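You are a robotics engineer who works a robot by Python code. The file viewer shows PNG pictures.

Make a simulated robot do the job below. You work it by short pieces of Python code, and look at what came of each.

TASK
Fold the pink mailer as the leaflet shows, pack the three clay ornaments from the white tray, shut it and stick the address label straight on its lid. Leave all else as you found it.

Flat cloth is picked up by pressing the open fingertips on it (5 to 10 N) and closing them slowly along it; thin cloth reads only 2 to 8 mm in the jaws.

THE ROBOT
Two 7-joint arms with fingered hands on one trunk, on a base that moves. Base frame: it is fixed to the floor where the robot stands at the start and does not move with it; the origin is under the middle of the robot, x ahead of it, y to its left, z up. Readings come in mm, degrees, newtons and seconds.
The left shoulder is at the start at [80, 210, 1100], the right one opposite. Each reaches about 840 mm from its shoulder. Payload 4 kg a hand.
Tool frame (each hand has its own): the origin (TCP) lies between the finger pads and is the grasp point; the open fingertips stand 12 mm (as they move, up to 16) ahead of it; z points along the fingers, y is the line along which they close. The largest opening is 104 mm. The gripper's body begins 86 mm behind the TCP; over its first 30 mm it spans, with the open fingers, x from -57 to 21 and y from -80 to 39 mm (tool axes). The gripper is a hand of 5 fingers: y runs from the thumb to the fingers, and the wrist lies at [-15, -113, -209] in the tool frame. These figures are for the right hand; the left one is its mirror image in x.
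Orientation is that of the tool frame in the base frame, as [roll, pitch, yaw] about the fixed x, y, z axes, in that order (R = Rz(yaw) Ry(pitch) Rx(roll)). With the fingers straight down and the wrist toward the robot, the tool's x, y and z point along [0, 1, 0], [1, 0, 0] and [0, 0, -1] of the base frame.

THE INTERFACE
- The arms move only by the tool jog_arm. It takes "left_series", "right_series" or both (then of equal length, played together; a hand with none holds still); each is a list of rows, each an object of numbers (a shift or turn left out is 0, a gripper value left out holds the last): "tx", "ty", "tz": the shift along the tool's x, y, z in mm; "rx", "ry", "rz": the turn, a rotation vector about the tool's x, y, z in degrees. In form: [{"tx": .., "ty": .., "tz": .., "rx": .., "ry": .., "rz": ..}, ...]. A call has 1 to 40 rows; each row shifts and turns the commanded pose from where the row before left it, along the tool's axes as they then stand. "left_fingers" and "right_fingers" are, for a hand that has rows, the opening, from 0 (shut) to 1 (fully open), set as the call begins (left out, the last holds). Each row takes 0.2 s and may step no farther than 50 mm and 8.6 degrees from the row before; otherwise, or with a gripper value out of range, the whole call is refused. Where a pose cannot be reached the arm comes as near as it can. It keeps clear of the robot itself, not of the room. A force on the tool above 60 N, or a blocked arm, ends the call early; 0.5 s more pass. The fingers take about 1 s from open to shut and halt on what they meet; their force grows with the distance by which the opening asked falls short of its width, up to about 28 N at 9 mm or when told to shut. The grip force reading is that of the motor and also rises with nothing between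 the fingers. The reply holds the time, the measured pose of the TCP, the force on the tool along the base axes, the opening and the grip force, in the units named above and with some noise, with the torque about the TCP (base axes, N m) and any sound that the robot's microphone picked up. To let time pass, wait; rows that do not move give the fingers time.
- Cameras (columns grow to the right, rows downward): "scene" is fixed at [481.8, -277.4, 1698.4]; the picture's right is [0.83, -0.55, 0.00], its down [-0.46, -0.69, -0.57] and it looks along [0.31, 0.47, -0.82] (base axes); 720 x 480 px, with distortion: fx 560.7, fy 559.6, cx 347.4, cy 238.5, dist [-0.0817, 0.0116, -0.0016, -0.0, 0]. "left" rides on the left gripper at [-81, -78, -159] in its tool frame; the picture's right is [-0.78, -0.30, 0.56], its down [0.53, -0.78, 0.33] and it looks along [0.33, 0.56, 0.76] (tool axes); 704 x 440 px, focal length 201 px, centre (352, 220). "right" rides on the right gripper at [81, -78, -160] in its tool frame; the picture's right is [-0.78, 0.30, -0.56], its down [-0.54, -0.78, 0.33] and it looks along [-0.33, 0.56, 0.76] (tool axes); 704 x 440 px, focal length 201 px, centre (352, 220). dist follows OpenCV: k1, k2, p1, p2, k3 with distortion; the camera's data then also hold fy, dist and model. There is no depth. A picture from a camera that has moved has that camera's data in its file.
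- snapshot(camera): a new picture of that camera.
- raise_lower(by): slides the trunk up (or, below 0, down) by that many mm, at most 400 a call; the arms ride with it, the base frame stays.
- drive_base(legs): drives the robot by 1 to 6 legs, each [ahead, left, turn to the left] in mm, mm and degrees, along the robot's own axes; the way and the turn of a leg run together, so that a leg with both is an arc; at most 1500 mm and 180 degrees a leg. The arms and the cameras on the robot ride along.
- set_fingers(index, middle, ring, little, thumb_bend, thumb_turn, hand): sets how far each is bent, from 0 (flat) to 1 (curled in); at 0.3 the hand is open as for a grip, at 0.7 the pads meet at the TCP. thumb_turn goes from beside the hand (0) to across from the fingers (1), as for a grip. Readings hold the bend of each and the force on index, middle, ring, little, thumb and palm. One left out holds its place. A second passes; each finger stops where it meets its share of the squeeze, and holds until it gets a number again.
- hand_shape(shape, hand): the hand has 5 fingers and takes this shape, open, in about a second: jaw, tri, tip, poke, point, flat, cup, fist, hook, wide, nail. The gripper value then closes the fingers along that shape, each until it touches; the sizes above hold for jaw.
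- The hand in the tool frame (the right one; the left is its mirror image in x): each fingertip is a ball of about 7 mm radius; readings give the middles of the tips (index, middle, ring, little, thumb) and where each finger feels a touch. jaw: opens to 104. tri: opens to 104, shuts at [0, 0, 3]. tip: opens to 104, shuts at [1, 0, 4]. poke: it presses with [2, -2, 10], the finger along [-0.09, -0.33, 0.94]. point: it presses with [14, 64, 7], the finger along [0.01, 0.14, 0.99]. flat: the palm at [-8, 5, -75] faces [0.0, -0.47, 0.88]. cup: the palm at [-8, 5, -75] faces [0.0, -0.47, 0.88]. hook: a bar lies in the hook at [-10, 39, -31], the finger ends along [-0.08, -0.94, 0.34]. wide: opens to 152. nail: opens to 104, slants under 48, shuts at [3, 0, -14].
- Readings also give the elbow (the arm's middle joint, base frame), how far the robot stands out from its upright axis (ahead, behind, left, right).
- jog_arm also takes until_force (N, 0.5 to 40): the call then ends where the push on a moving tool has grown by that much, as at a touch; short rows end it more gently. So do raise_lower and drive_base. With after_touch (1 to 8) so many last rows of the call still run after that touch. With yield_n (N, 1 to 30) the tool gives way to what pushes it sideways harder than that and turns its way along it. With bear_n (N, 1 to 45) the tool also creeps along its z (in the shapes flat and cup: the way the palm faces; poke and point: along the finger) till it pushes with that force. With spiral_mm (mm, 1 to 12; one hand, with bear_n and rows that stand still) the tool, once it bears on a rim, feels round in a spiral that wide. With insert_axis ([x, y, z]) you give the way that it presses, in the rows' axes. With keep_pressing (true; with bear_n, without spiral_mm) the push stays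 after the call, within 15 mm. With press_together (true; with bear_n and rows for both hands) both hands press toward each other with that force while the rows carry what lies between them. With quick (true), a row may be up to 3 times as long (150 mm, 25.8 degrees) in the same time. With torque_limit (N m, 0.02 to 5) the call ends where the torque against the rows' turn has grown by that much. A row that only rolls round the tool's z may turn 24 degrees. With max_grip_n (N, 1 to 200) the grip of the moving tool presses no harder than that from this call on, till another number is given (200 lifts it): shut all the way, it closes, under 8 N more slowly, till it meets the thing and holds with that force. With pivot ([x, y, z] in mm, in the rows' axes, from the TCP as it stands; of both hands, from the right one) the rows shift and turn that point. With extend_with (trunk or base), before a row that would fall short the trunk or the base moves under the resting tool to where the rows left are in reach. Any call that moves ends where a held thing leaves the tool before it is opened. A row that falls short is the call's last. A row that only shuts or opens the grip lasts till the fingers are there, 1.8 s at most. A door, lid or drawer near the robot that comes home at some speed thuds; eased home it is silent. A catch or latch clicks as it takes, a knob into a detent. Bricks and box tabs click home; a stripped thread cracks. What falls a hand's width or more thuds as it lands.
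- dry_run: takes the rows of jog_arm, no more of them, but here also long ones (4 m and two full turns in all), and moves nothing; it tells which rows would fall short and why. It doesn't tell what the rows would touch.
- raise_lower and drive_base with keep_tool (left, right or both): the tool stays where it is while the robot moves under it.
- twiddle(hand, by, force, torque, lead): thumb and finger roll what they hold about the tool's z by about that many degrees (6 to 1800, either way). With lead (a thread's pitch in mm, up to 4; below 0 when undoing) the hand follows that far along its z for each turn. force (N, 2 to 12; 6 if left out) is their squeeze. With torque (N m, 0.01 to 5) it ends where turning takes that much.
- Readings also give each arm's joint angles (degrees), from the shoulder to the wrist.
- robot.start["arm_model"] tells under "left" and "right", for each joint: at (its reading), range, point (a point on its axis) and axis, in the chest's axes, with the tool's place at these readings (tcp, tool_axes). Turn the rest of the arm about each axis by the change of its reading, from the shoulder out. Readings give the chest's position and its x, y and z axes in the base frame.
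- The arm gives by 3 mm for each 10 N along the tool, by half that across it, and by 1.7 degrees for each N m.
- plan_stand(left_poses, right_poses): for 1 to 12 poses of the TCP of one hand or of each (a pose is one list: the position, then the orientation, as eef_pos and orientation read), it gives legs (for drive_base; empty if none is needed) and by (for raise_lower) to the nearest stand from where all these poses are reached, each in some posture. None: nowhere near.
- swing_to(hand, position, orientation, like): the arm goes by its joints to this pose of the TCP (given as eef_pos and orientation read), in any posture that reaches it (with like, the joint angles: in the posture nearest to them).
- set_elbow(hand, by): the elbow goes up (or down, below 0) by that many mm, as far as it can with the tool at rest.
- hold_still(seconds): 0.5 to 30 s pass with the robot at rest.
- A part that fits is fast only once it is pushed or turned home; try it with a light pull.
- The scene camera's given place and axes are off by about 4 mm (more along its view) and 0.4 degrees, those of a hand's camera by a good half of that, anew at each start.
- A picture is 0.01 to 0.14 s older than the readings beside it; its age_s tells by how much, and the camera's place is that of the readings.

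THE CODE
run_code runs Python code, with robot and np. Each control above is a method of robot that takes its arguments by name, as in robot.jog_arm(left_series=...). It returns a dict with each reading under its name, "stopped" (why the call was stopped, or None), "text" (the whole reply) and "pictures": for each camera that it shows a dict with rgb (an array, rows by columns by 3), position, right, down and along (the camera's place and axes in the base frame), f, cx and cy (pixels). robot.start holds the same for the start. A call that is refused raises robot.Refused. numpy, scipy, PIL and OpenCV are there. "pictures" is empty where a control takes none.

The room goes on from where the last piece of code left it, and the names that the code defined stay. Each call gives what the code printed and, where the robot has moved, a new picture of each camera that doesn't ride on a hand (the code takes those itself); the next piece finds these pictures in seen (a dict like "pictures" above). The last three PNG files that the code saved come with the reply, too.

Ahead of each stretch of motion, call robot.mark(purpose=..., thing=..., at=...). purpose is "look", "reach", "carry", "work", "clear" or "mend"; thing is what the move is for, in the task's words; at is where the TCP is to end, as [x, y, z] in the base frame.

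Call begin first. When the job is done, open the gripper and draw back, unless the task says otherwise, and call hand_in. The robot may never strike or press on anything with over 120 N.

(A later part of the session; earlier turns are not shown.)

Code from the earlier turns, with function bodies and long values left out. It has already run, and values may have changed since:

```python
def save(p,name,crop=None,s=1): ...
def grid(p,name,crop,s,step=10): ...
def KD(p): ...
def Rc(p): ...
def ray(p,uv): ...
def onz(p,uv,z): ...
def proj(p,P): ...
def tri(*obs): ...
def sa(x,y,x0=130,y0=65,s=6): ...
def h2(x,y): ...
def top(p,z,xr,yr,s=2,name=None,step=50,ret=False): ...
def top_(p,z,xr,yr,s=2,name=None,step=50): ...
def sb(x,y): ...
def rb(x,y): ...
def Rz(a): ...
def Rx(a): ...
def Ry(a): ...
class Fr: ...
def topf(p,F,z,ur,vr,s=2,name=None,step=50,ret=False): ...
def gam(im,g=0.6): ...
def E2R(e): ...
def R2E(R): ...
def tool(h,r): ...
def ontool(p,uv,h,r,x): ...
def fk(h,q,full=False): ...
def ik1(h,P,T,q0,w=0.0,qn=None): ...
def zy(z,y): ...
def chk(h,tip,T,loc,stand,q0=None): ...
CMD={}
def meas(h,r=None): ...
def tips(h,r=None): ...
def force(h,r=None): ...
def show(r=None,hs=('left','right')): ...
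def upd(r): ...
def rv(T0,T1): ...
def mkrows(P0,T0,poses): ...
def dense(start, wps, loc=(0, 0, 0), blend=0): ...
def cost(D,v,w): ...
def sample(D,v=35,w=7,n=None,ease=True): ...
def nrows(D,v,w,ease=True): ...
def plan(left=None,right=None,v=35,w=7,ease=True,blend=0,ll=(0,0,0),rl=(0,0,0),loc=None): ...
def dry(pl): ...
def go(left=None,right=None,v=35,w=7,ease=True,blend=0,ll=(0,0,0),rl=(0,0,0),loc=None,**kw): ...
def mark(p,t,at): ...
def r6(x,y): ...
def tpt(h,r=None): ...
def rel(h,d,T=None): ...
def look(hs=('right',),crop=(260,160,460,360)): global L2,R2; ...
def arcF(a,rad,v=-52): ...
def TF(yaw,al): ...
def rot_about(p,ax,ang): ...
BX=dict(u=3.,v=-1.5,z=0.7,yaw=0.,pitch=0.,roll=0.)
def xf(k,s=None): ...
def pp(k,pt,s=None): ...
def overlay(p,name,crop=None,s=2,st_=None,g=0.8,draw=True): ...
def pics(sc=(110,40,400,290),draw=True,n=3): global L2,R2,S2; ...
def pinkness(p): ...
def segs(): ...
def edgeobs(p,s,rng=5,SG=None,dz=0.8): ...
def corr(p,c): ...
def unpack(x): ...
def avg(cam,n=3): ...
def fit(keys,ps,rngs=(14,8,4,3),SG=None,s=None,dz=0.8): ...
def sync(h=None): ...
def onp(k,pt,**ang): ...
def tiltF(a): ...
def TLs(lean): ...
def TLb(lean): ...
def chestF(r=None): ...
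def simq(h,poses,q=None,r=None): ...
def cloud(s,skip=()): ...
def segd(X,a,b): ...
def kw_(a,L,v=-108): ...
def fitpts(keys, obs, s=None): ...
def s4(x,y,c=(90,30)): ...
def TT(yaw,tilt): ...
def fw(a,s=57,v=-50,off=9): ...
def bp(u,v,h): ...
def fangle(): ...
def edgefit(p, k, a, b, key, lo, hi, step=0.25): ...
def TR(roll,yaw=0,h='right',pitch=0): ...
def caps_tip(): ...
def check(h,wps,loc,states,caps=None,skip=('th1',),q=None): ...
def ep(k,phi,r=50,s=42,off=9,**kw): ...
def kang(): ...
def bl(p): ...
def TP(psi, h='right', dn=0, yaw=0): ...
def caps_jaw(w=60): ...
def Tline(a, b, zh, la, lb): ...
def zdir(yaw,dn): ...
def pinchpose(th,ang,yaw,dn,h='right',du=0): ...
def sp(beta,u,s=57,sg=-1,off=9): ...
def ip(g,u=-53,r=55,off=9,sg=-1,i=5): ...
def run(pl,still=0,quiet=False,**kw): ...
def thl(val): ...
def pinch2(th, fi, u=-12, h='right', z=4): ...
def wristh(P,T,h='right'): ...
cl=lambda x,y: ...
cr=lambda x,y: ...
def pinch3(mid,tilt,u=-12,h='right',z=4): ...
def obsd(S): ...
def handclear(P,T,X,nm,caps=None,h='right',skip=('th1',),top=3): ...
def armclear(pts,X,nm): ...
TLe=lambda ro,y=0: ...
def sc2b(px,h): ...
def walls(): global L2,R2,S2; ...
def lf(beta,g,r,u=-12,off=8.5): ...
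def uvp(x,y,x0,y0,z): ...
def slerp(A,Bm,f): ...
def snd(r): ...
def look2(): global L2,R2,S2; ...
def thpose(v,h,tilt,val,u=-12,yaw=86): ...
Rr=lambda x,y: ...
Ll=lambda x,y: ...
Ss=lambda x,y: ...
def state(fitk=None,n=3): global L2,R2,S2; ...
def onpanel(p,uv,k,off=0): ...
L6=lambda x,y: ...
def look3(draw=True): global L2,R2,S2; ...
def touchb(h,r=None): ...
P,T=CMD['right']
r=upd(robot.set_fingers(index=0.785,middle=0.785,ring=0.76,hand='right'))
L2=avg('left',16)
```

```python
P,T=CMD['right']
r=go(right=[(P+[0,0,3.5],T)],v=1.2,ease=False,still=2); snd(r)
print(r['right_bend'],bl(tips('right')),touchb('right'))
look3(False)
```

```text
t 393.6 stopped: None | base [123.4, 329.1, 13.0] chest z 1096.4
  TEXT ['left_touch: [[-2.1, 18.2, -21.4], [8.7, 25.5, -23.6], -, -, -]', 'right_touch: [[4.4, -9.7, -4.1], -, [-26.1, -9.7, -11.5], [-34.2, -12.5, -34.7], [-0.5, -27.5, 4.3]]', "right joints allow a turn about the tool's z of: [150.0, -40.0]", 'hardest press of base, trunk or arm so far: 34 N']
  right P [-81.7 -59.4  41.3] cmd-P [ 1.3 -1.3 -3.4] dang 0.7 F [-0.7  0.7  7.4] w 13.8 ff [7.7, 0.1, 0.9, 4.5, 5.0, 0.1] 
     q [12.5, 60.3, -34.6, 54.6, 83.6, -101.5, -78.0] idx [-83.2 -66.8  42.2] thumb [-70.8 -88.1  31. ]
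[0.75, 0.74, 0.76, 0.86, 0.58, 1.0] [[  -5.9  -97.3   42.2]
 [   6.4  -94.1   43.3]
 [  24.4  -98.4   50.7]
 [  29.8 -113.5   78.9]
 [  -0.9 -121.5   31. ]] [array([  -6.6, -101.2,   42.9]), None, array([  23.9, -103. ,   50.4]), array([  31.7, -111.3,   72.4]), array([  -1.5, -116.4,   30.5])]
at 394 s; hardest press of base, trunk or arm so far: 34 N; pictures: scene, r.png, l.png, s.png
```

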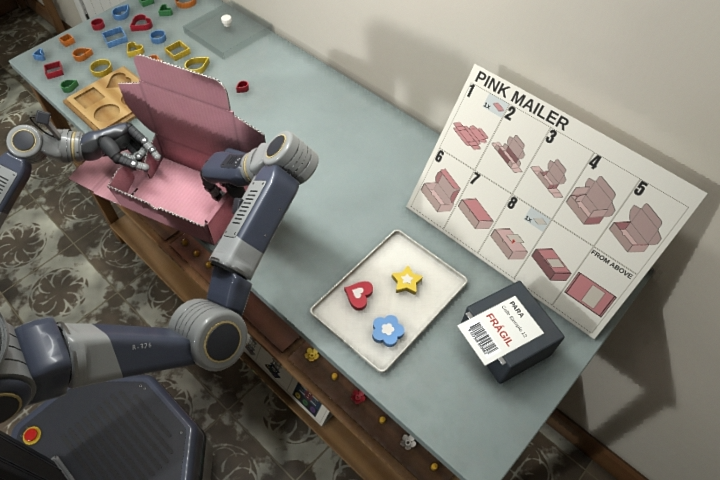

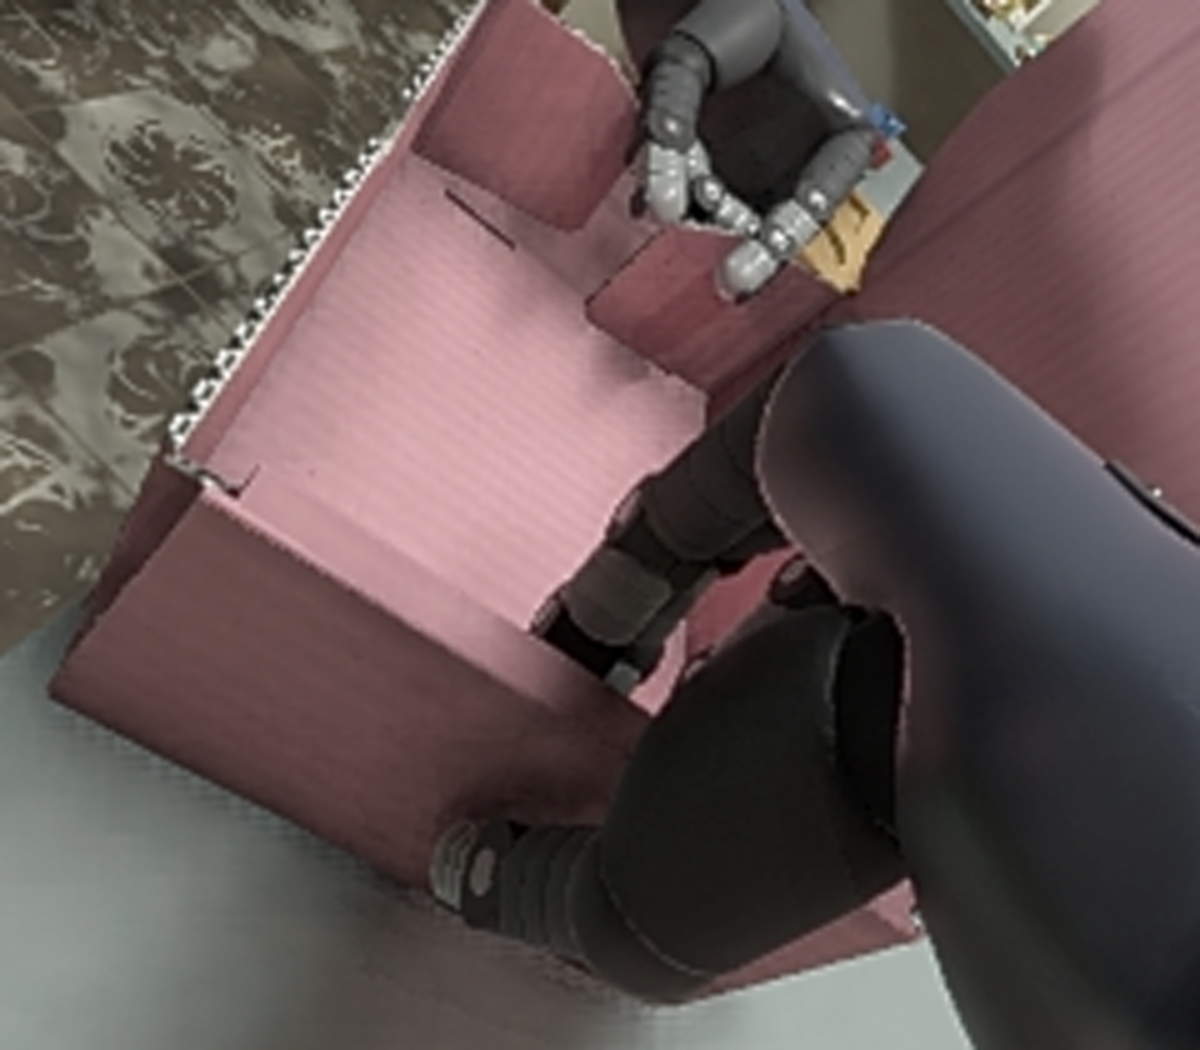

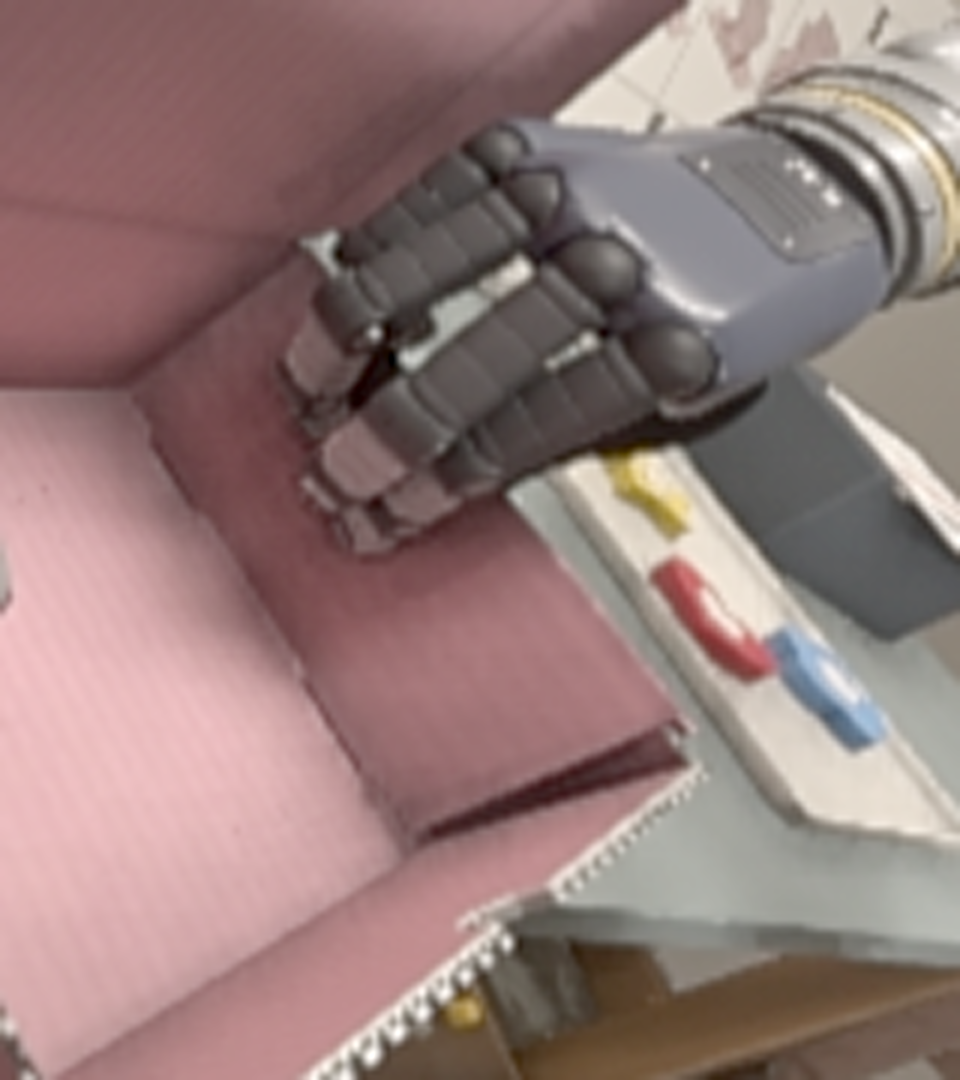

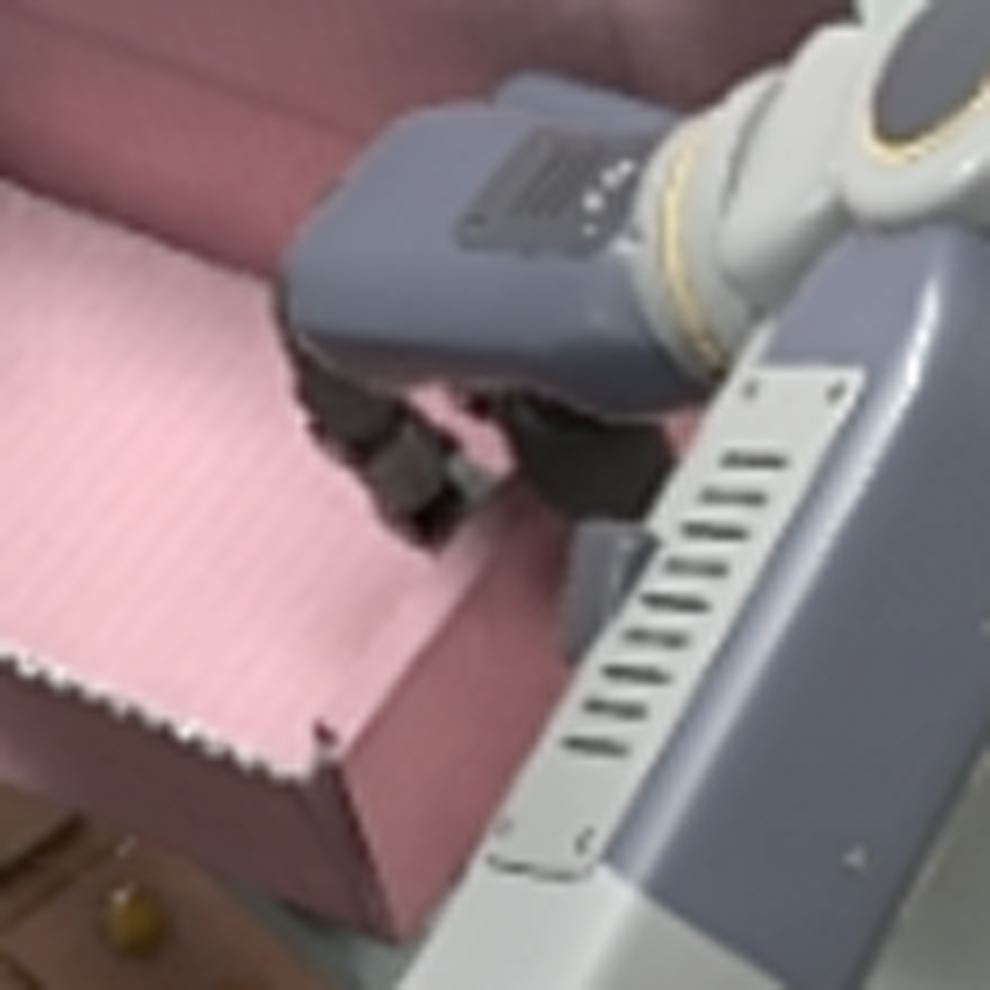

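```python
r=upd(robot.set_fingers(index=0.81,middle=0.81,ring=0.78,thumb_bend=0.62,hand='right')); show(r,['right']); snd(r)
print(r['right_bend'],bl(tips('right')),touchb('right'))
look3(False)
```

```text
t 394.6 stopped: None | base [123.4, 329.2, 13.0] chest z 1096.5
  TEXT ['left_touch: [[-1.6, 20.5, -20.9], [7.8, 25.2, -23.2], -, -, [2.9, -38.4, -37.6]]', 'right_touch: [-, [-12.2, -11.4, -6.0], [-27.1, -11.9, -10.0], [-33.7, -12.6, -33.7], [0.2, -27.8, 6.2]]', 'hardest press of base, trunk or arm so far: 34 N']
  right P [-79.4 -57.9  43.7] cmd-P [-1.  -2.7 -5.8] dang 1.6 F [ 1.1  1.3 10.5] w 15.8 ff [0.1, 4.8, 7.6, 11.1, 16.6, 0.1] 
     q [12.2, 61.0, -34.9, 54.2, 83.4, -102.0, -78.4] idx [-82.9 -64.6  49.5] thumb [-69.6 -85.9  31.2]
[0.76, 0.77, 0.77, 0.87, 0.58, 1.0] [[  -4.9  -95.4   49.5]
 [  10.8  -98.5   51.3]
 [  26.   -99.    54.1]
 [  33.1 -115.1   80.5]
 [   1.  -119.8   31.2]] [None, array([  12.8, -102.4,   47.1]), array([  27.7, -103.6,   51. ]), array([  34.1, -109.6,   74. ]), array([   0.8, -115.8,   31.3])]
at 395 s; hardest press of base, trunk or arm so far: 34 N; pictures: scene, r.png, l.png, s.png
```

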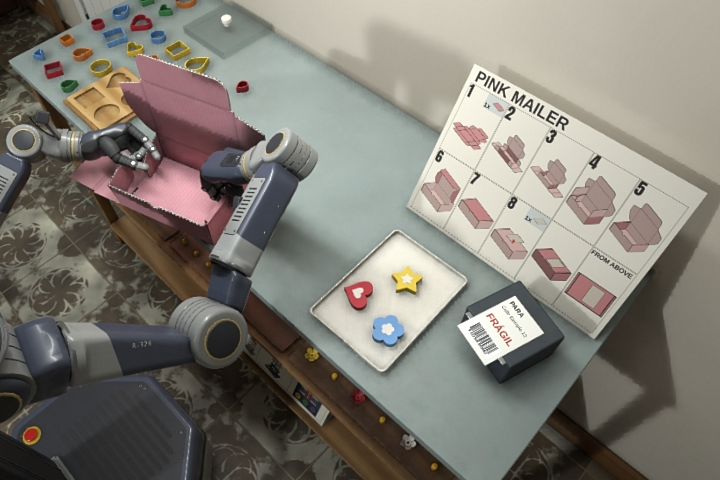

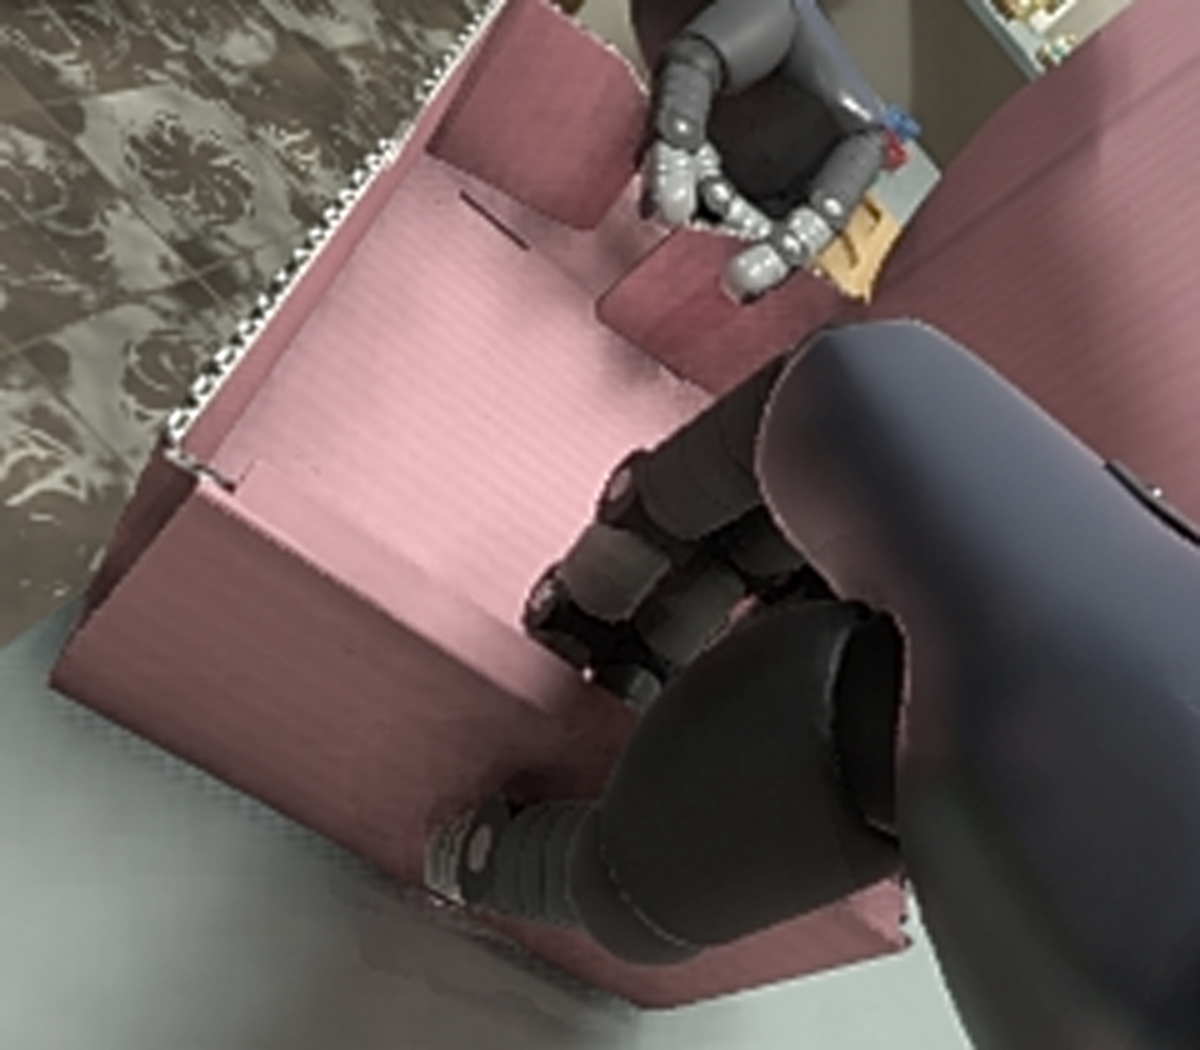

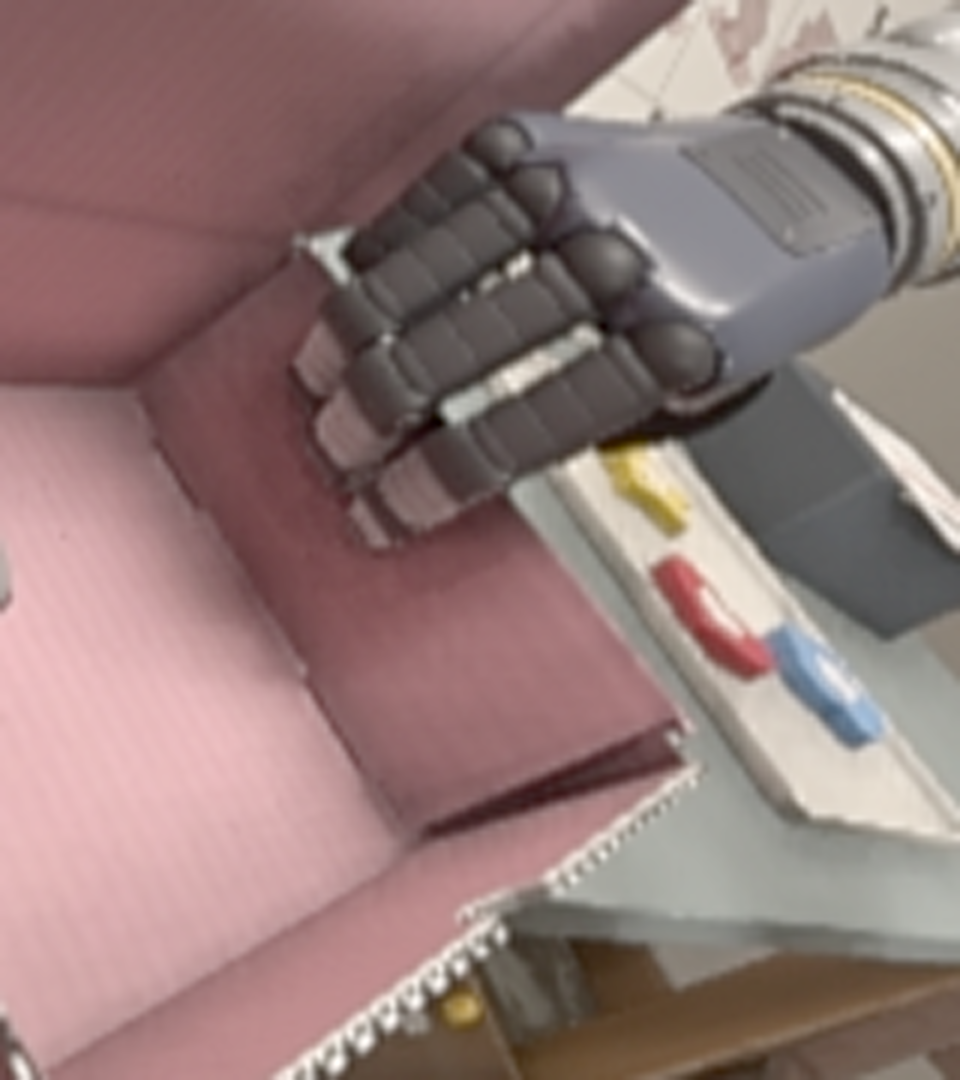

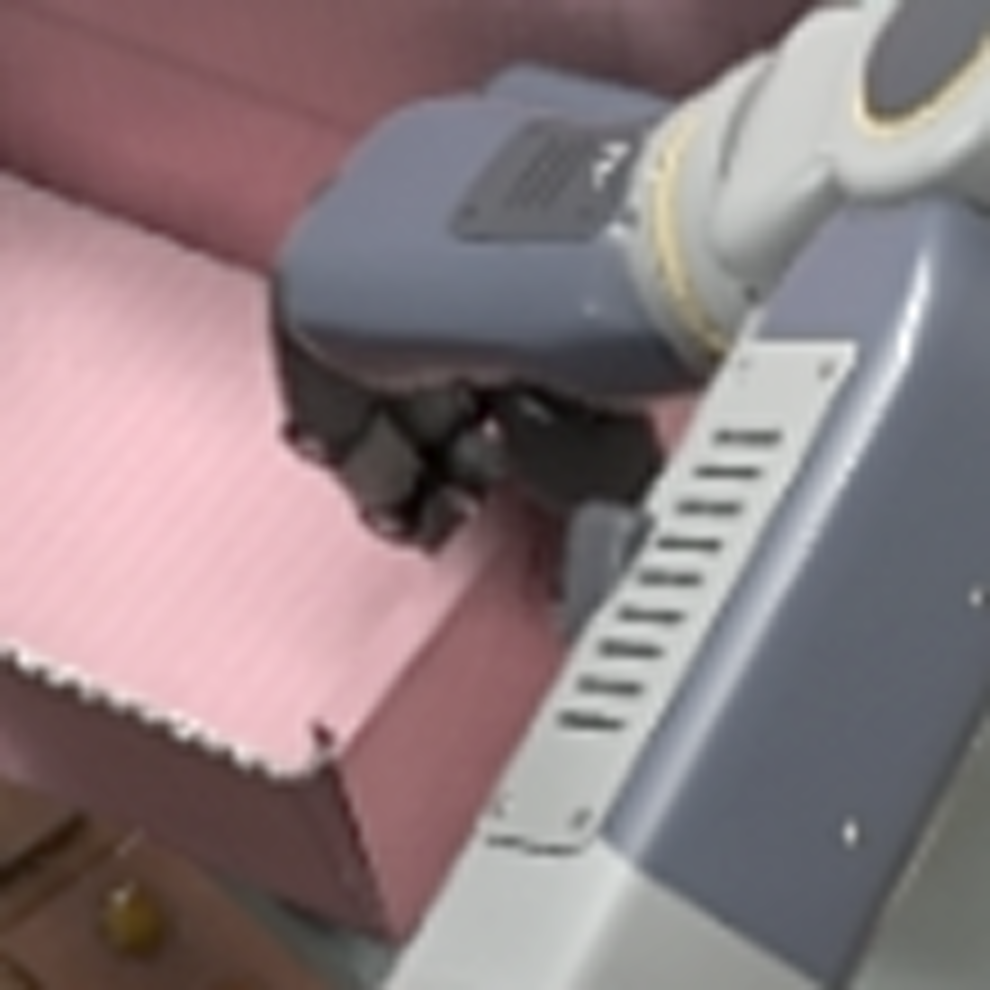

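```python
r=upd(robot.set_fingers(index=0.71,middle=0.71,ring=0.70,hand='right')); show(r,['right']); snd(r)
print(r['right_bend'],bl(tips('right')),touchb('right'))
look3(False)
```

```text
t 396.0 stopped: None | base [123.4, 329.1, 13.0] chest z 1098.0
  TEXT ['left_touch: [[-0.9, 20.1, -20.1], [8.5, 26.3, -22.8], -, -, [3.4, -40.6, -44.4]]', 'right_touch: [-, [-12.2, -2.5, 1.8], -, [-36.0, -5.7, -32.8], [0.5, -21.7, 6.5]]', 'hardest press of base, trunk or arm so far: 34 N']
  right P [-79.2 -61.3  43.9] cmd-P [-1.1  0.6 -6. ] dang 1.1 F [ 2.4 -3.   9.1] w 17.1 ff [0.0, 1.3, 0.1, 13.8, 10.9, 0.0] 
     q [12.6, 60.6, -34.6, 54.5, 83.5, -101.8, -78.4] idx [-86.6 -57.7  42.8] thumb [-72.6 -84.3  33. ]
[0.71, 0.71, 0.71, 0.86, 0.7, 1.0] [[  -6.3  -87.7   42.8]
 [  11.5  -89.    43.9]
 [  26.5  -87.6   46.6]
 [  29.1 -117.3   80.8]
 [  -1.4 -117.4   33. ]] [None, array([ 11.8, -95.3,  41.8]), None, array([  35.1, -106.5,   75. ]), array([  -0.7, -112.9,   32.4])]
at 396 s; hardest press of base, trunk or arm so far: 34 N; pictures: scene, r.png, l.png, s.png
```

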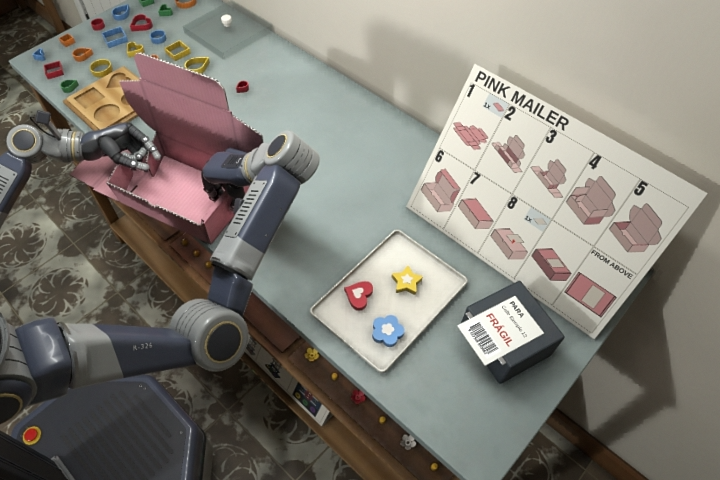

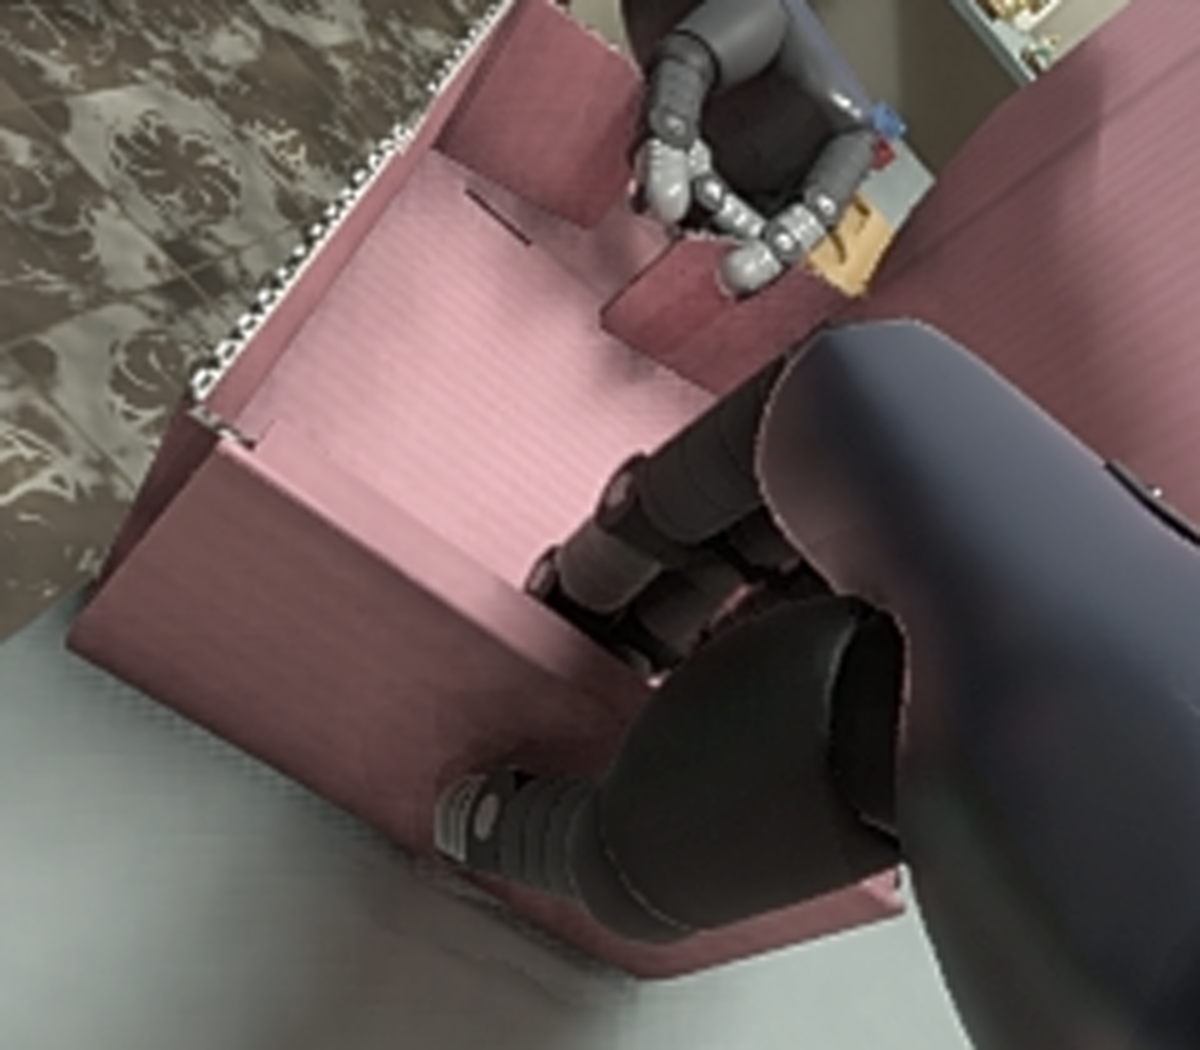

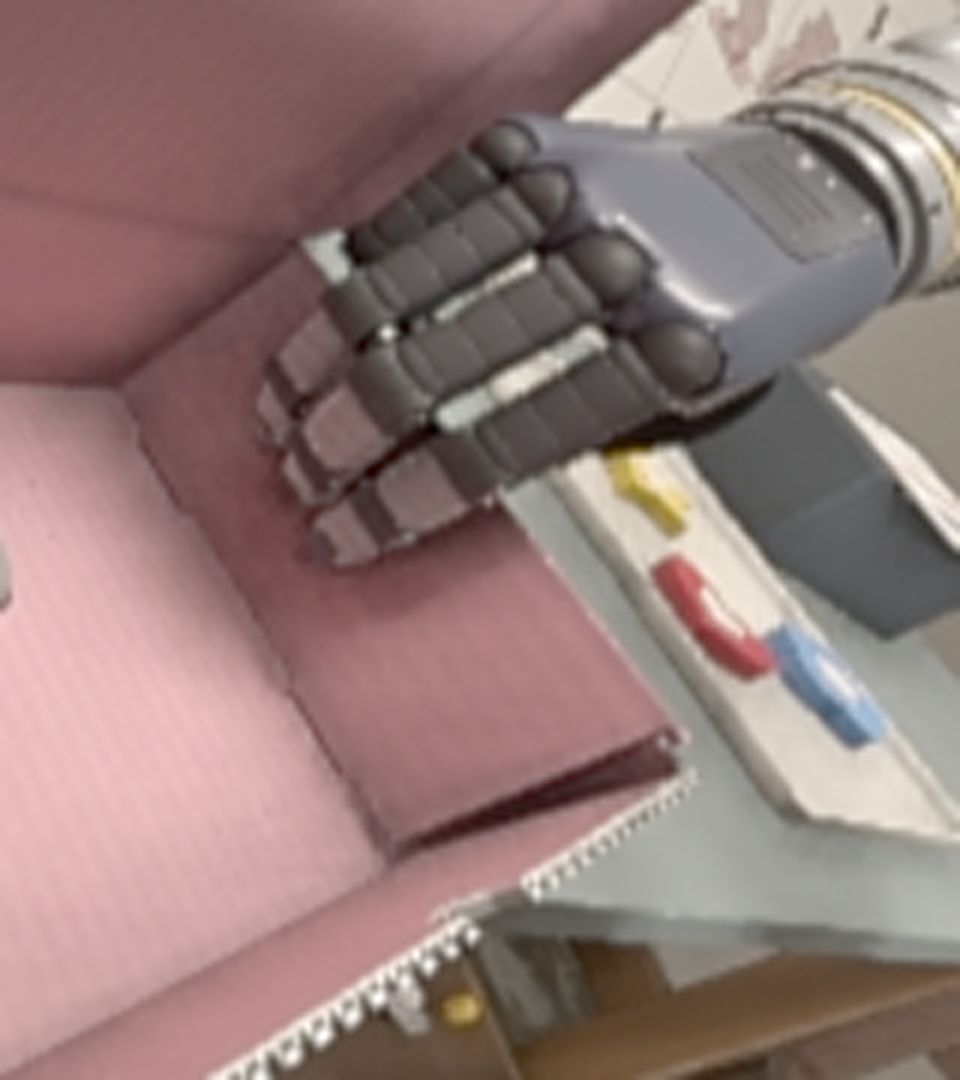

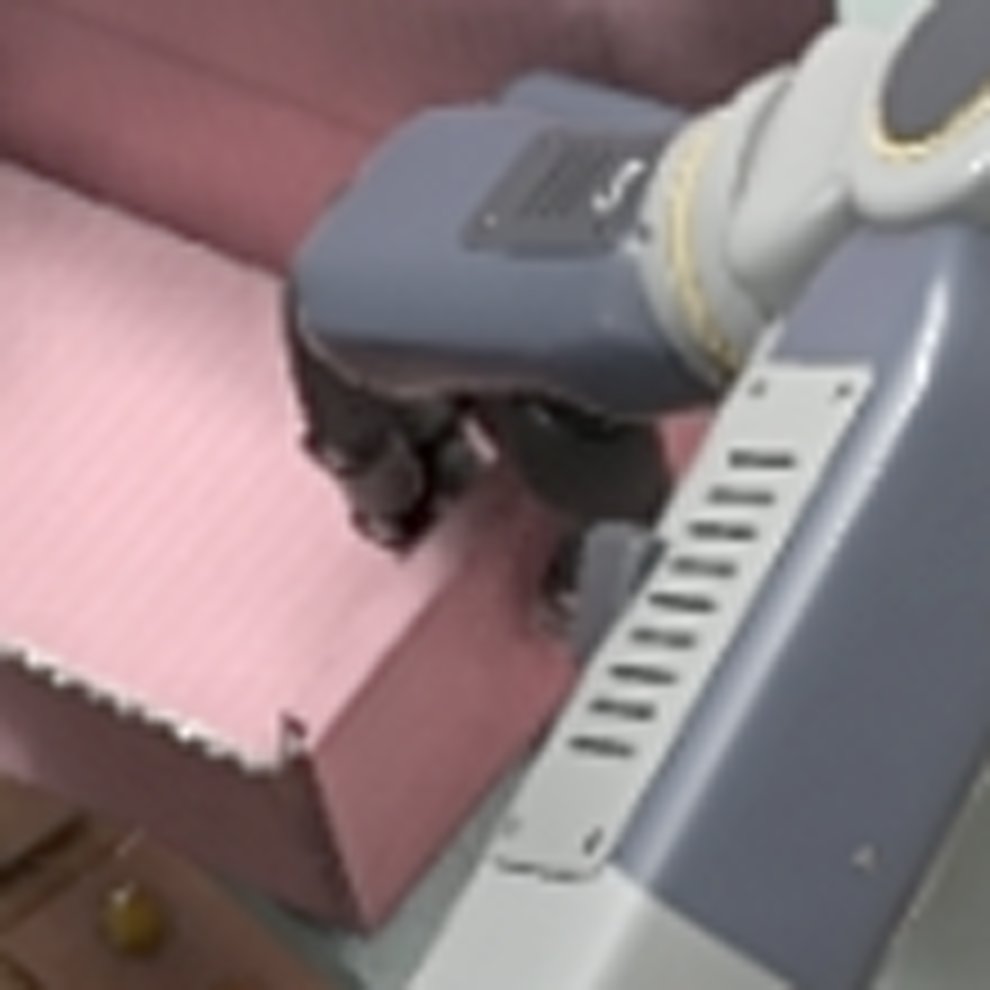

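```python
r=upd(robot.set_fingers(index=0.77,middle=0.77,ring=0.75,thumb_bend=0.76,hand='right')); show(r,['right']); snd(r)
print(r['right_bend'],bl(tips('right')),touchb('right'))
look3(False)
```

```text
t 397.4 stopped: None | base [123.4, 329.2, 13.0] chest z 1096.2
  TEXT ['left_touch: [-, [7.7, 26.3, -23.2], -, -, [4.0, -41.8, -45.6]]', 'right_touch: [[5.9, -4.1, -0.7], [-8.4, -5.1, -2.5], [-27.5, -5.7, -7.1], [-35.6, -5.4, -32.2], [1.9, -18.6, 5.8]]', 'hardest press of base, trunk or arm so far: 34 N']
  right P [-80.4 -59.2  42.4] cmd-P [ 0.  -1.5 -4.5] dang 1.6 F [-0.7 -1.1  9.3] w 9.6 ff [4.8, 3.1, 6.8, 16.8, 21.2, 0.1] 
     q [12.5, 60.6, -34.8, 54.7, 83.3, -101.8, -78.6] idx [-86.3 -61.2  42.6] thumb [-75.8 -80.8  31.5]
[0.73, 0.73, 0.74, 0.86, 0.69, 1.0] [[  -7.1  -91.    42.6]
 [   6.9  -91.2   44.9]
 [  26.4  -94.3   49.6]
 [  28.7 -114.4   79.5]
 [  -3.3 -113.    31.5]] [array([ -6.7, -95.2,  42. ]), array([  7.6, -96.4,  43.8]), array([ 26.6, -97.8,  48.5]), array([  34.3, -103.3,   73.1]), array([  -2.4, -107.8,   32.4])]
at 397 s; hardest press of base, trunk or arm so far: 34 N; pictures: scene, r.png, l.png, s.png
```

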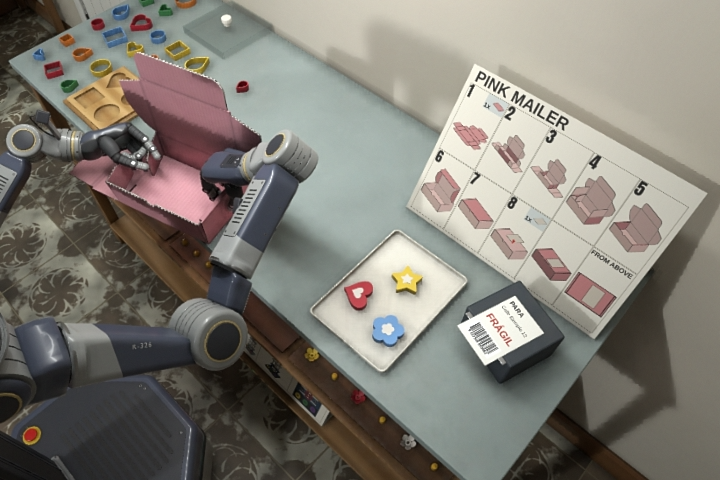

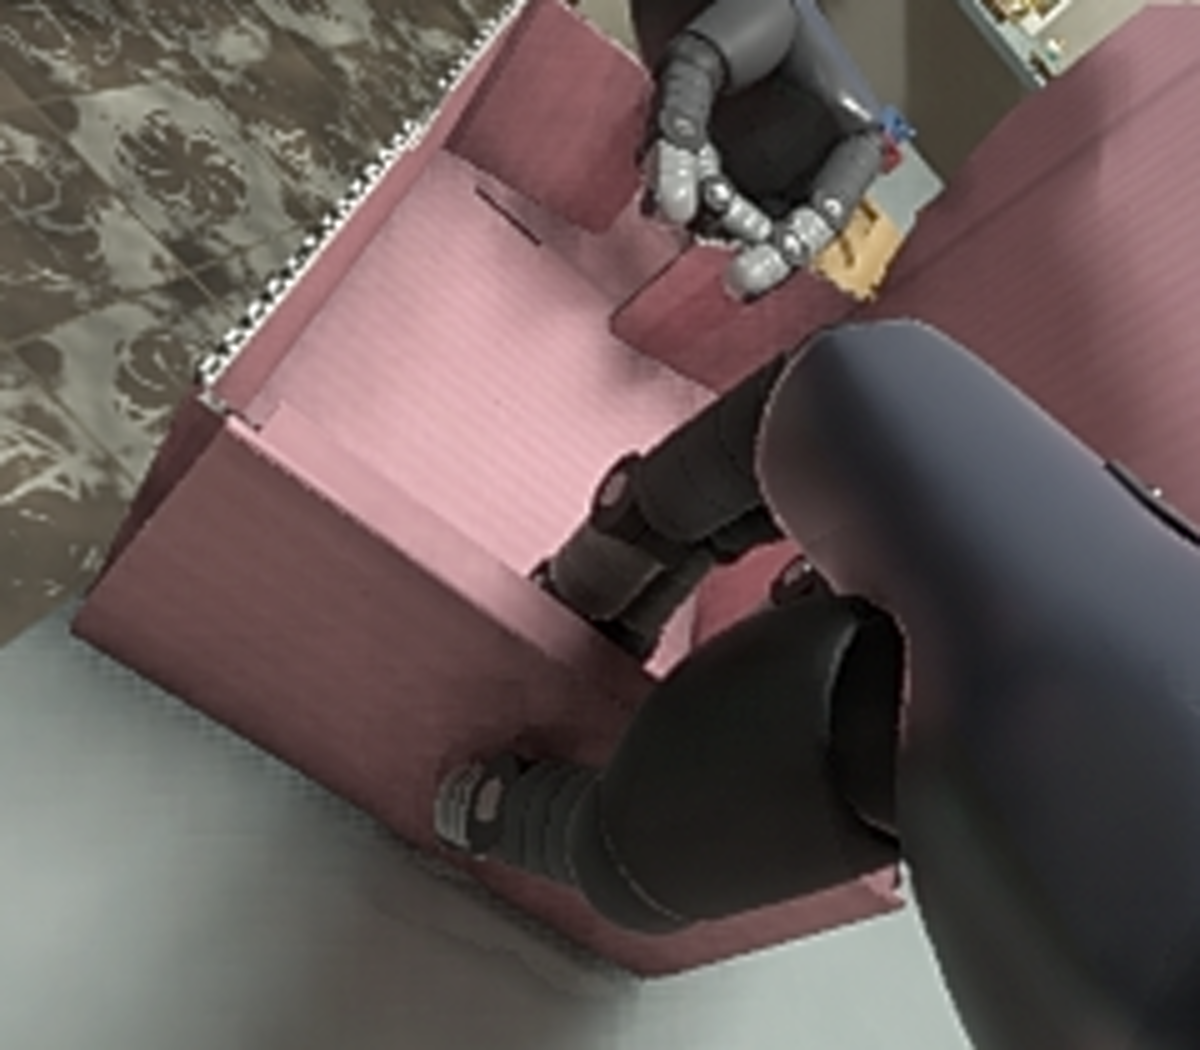

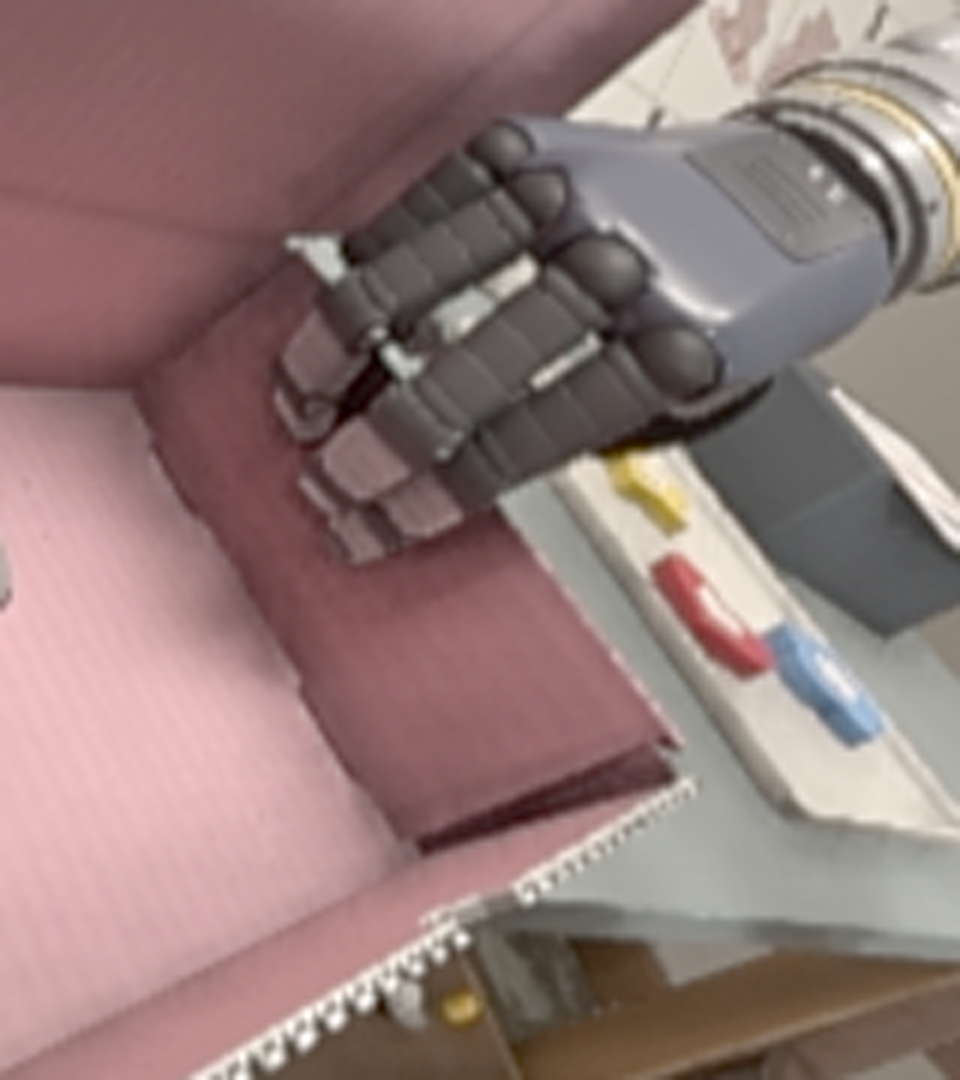

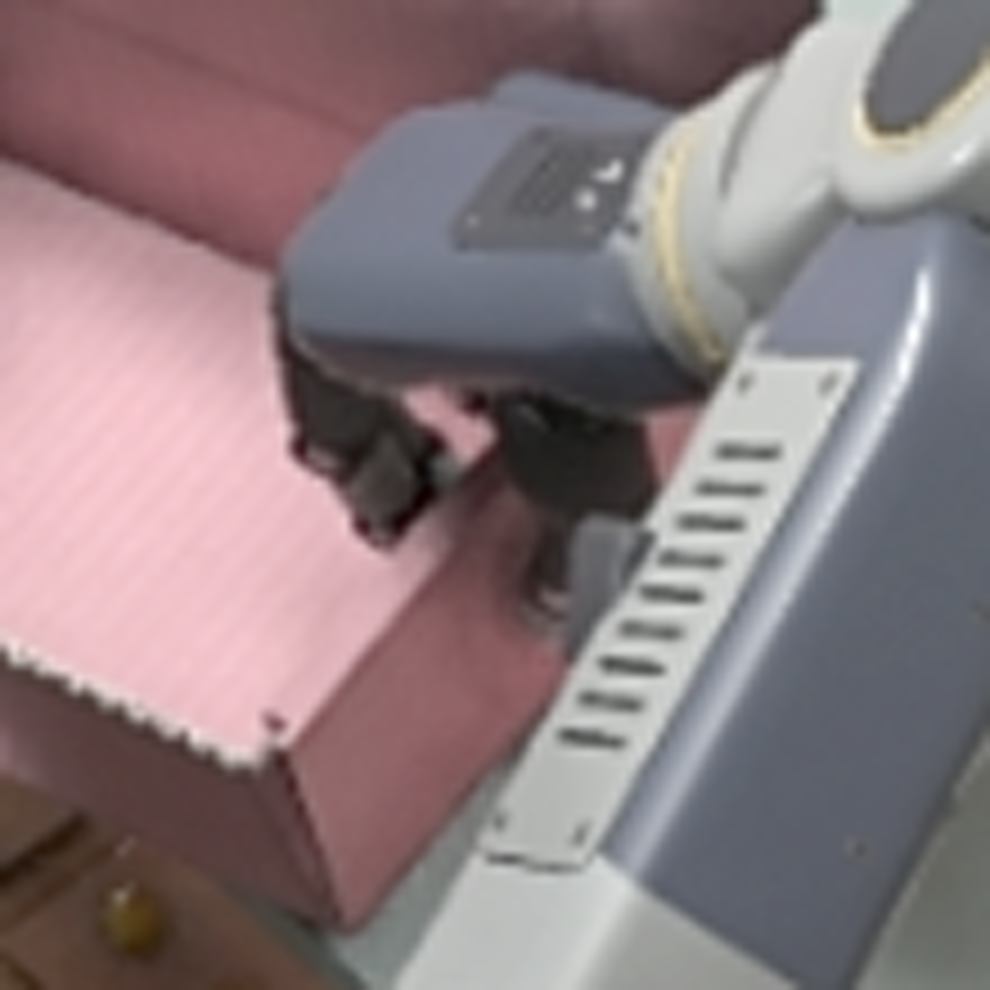

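```python
L2=avg('left',16); R2=avg('right',8); S2=avg('scene',8)
overlay(L2,'l.png',(390,235,500,335),10,g=0.5,draw=False)
overlay(S2,'s.png',(60,40,340,280),4,g=1,draw=False)
overlay(R2,'r.png',(200,60,520,360),4,draw=False)
```

```text
at 397 s; hardest press of base, trunk or arm so far: 34 N; pictures: l.png, s.png, r.png
```

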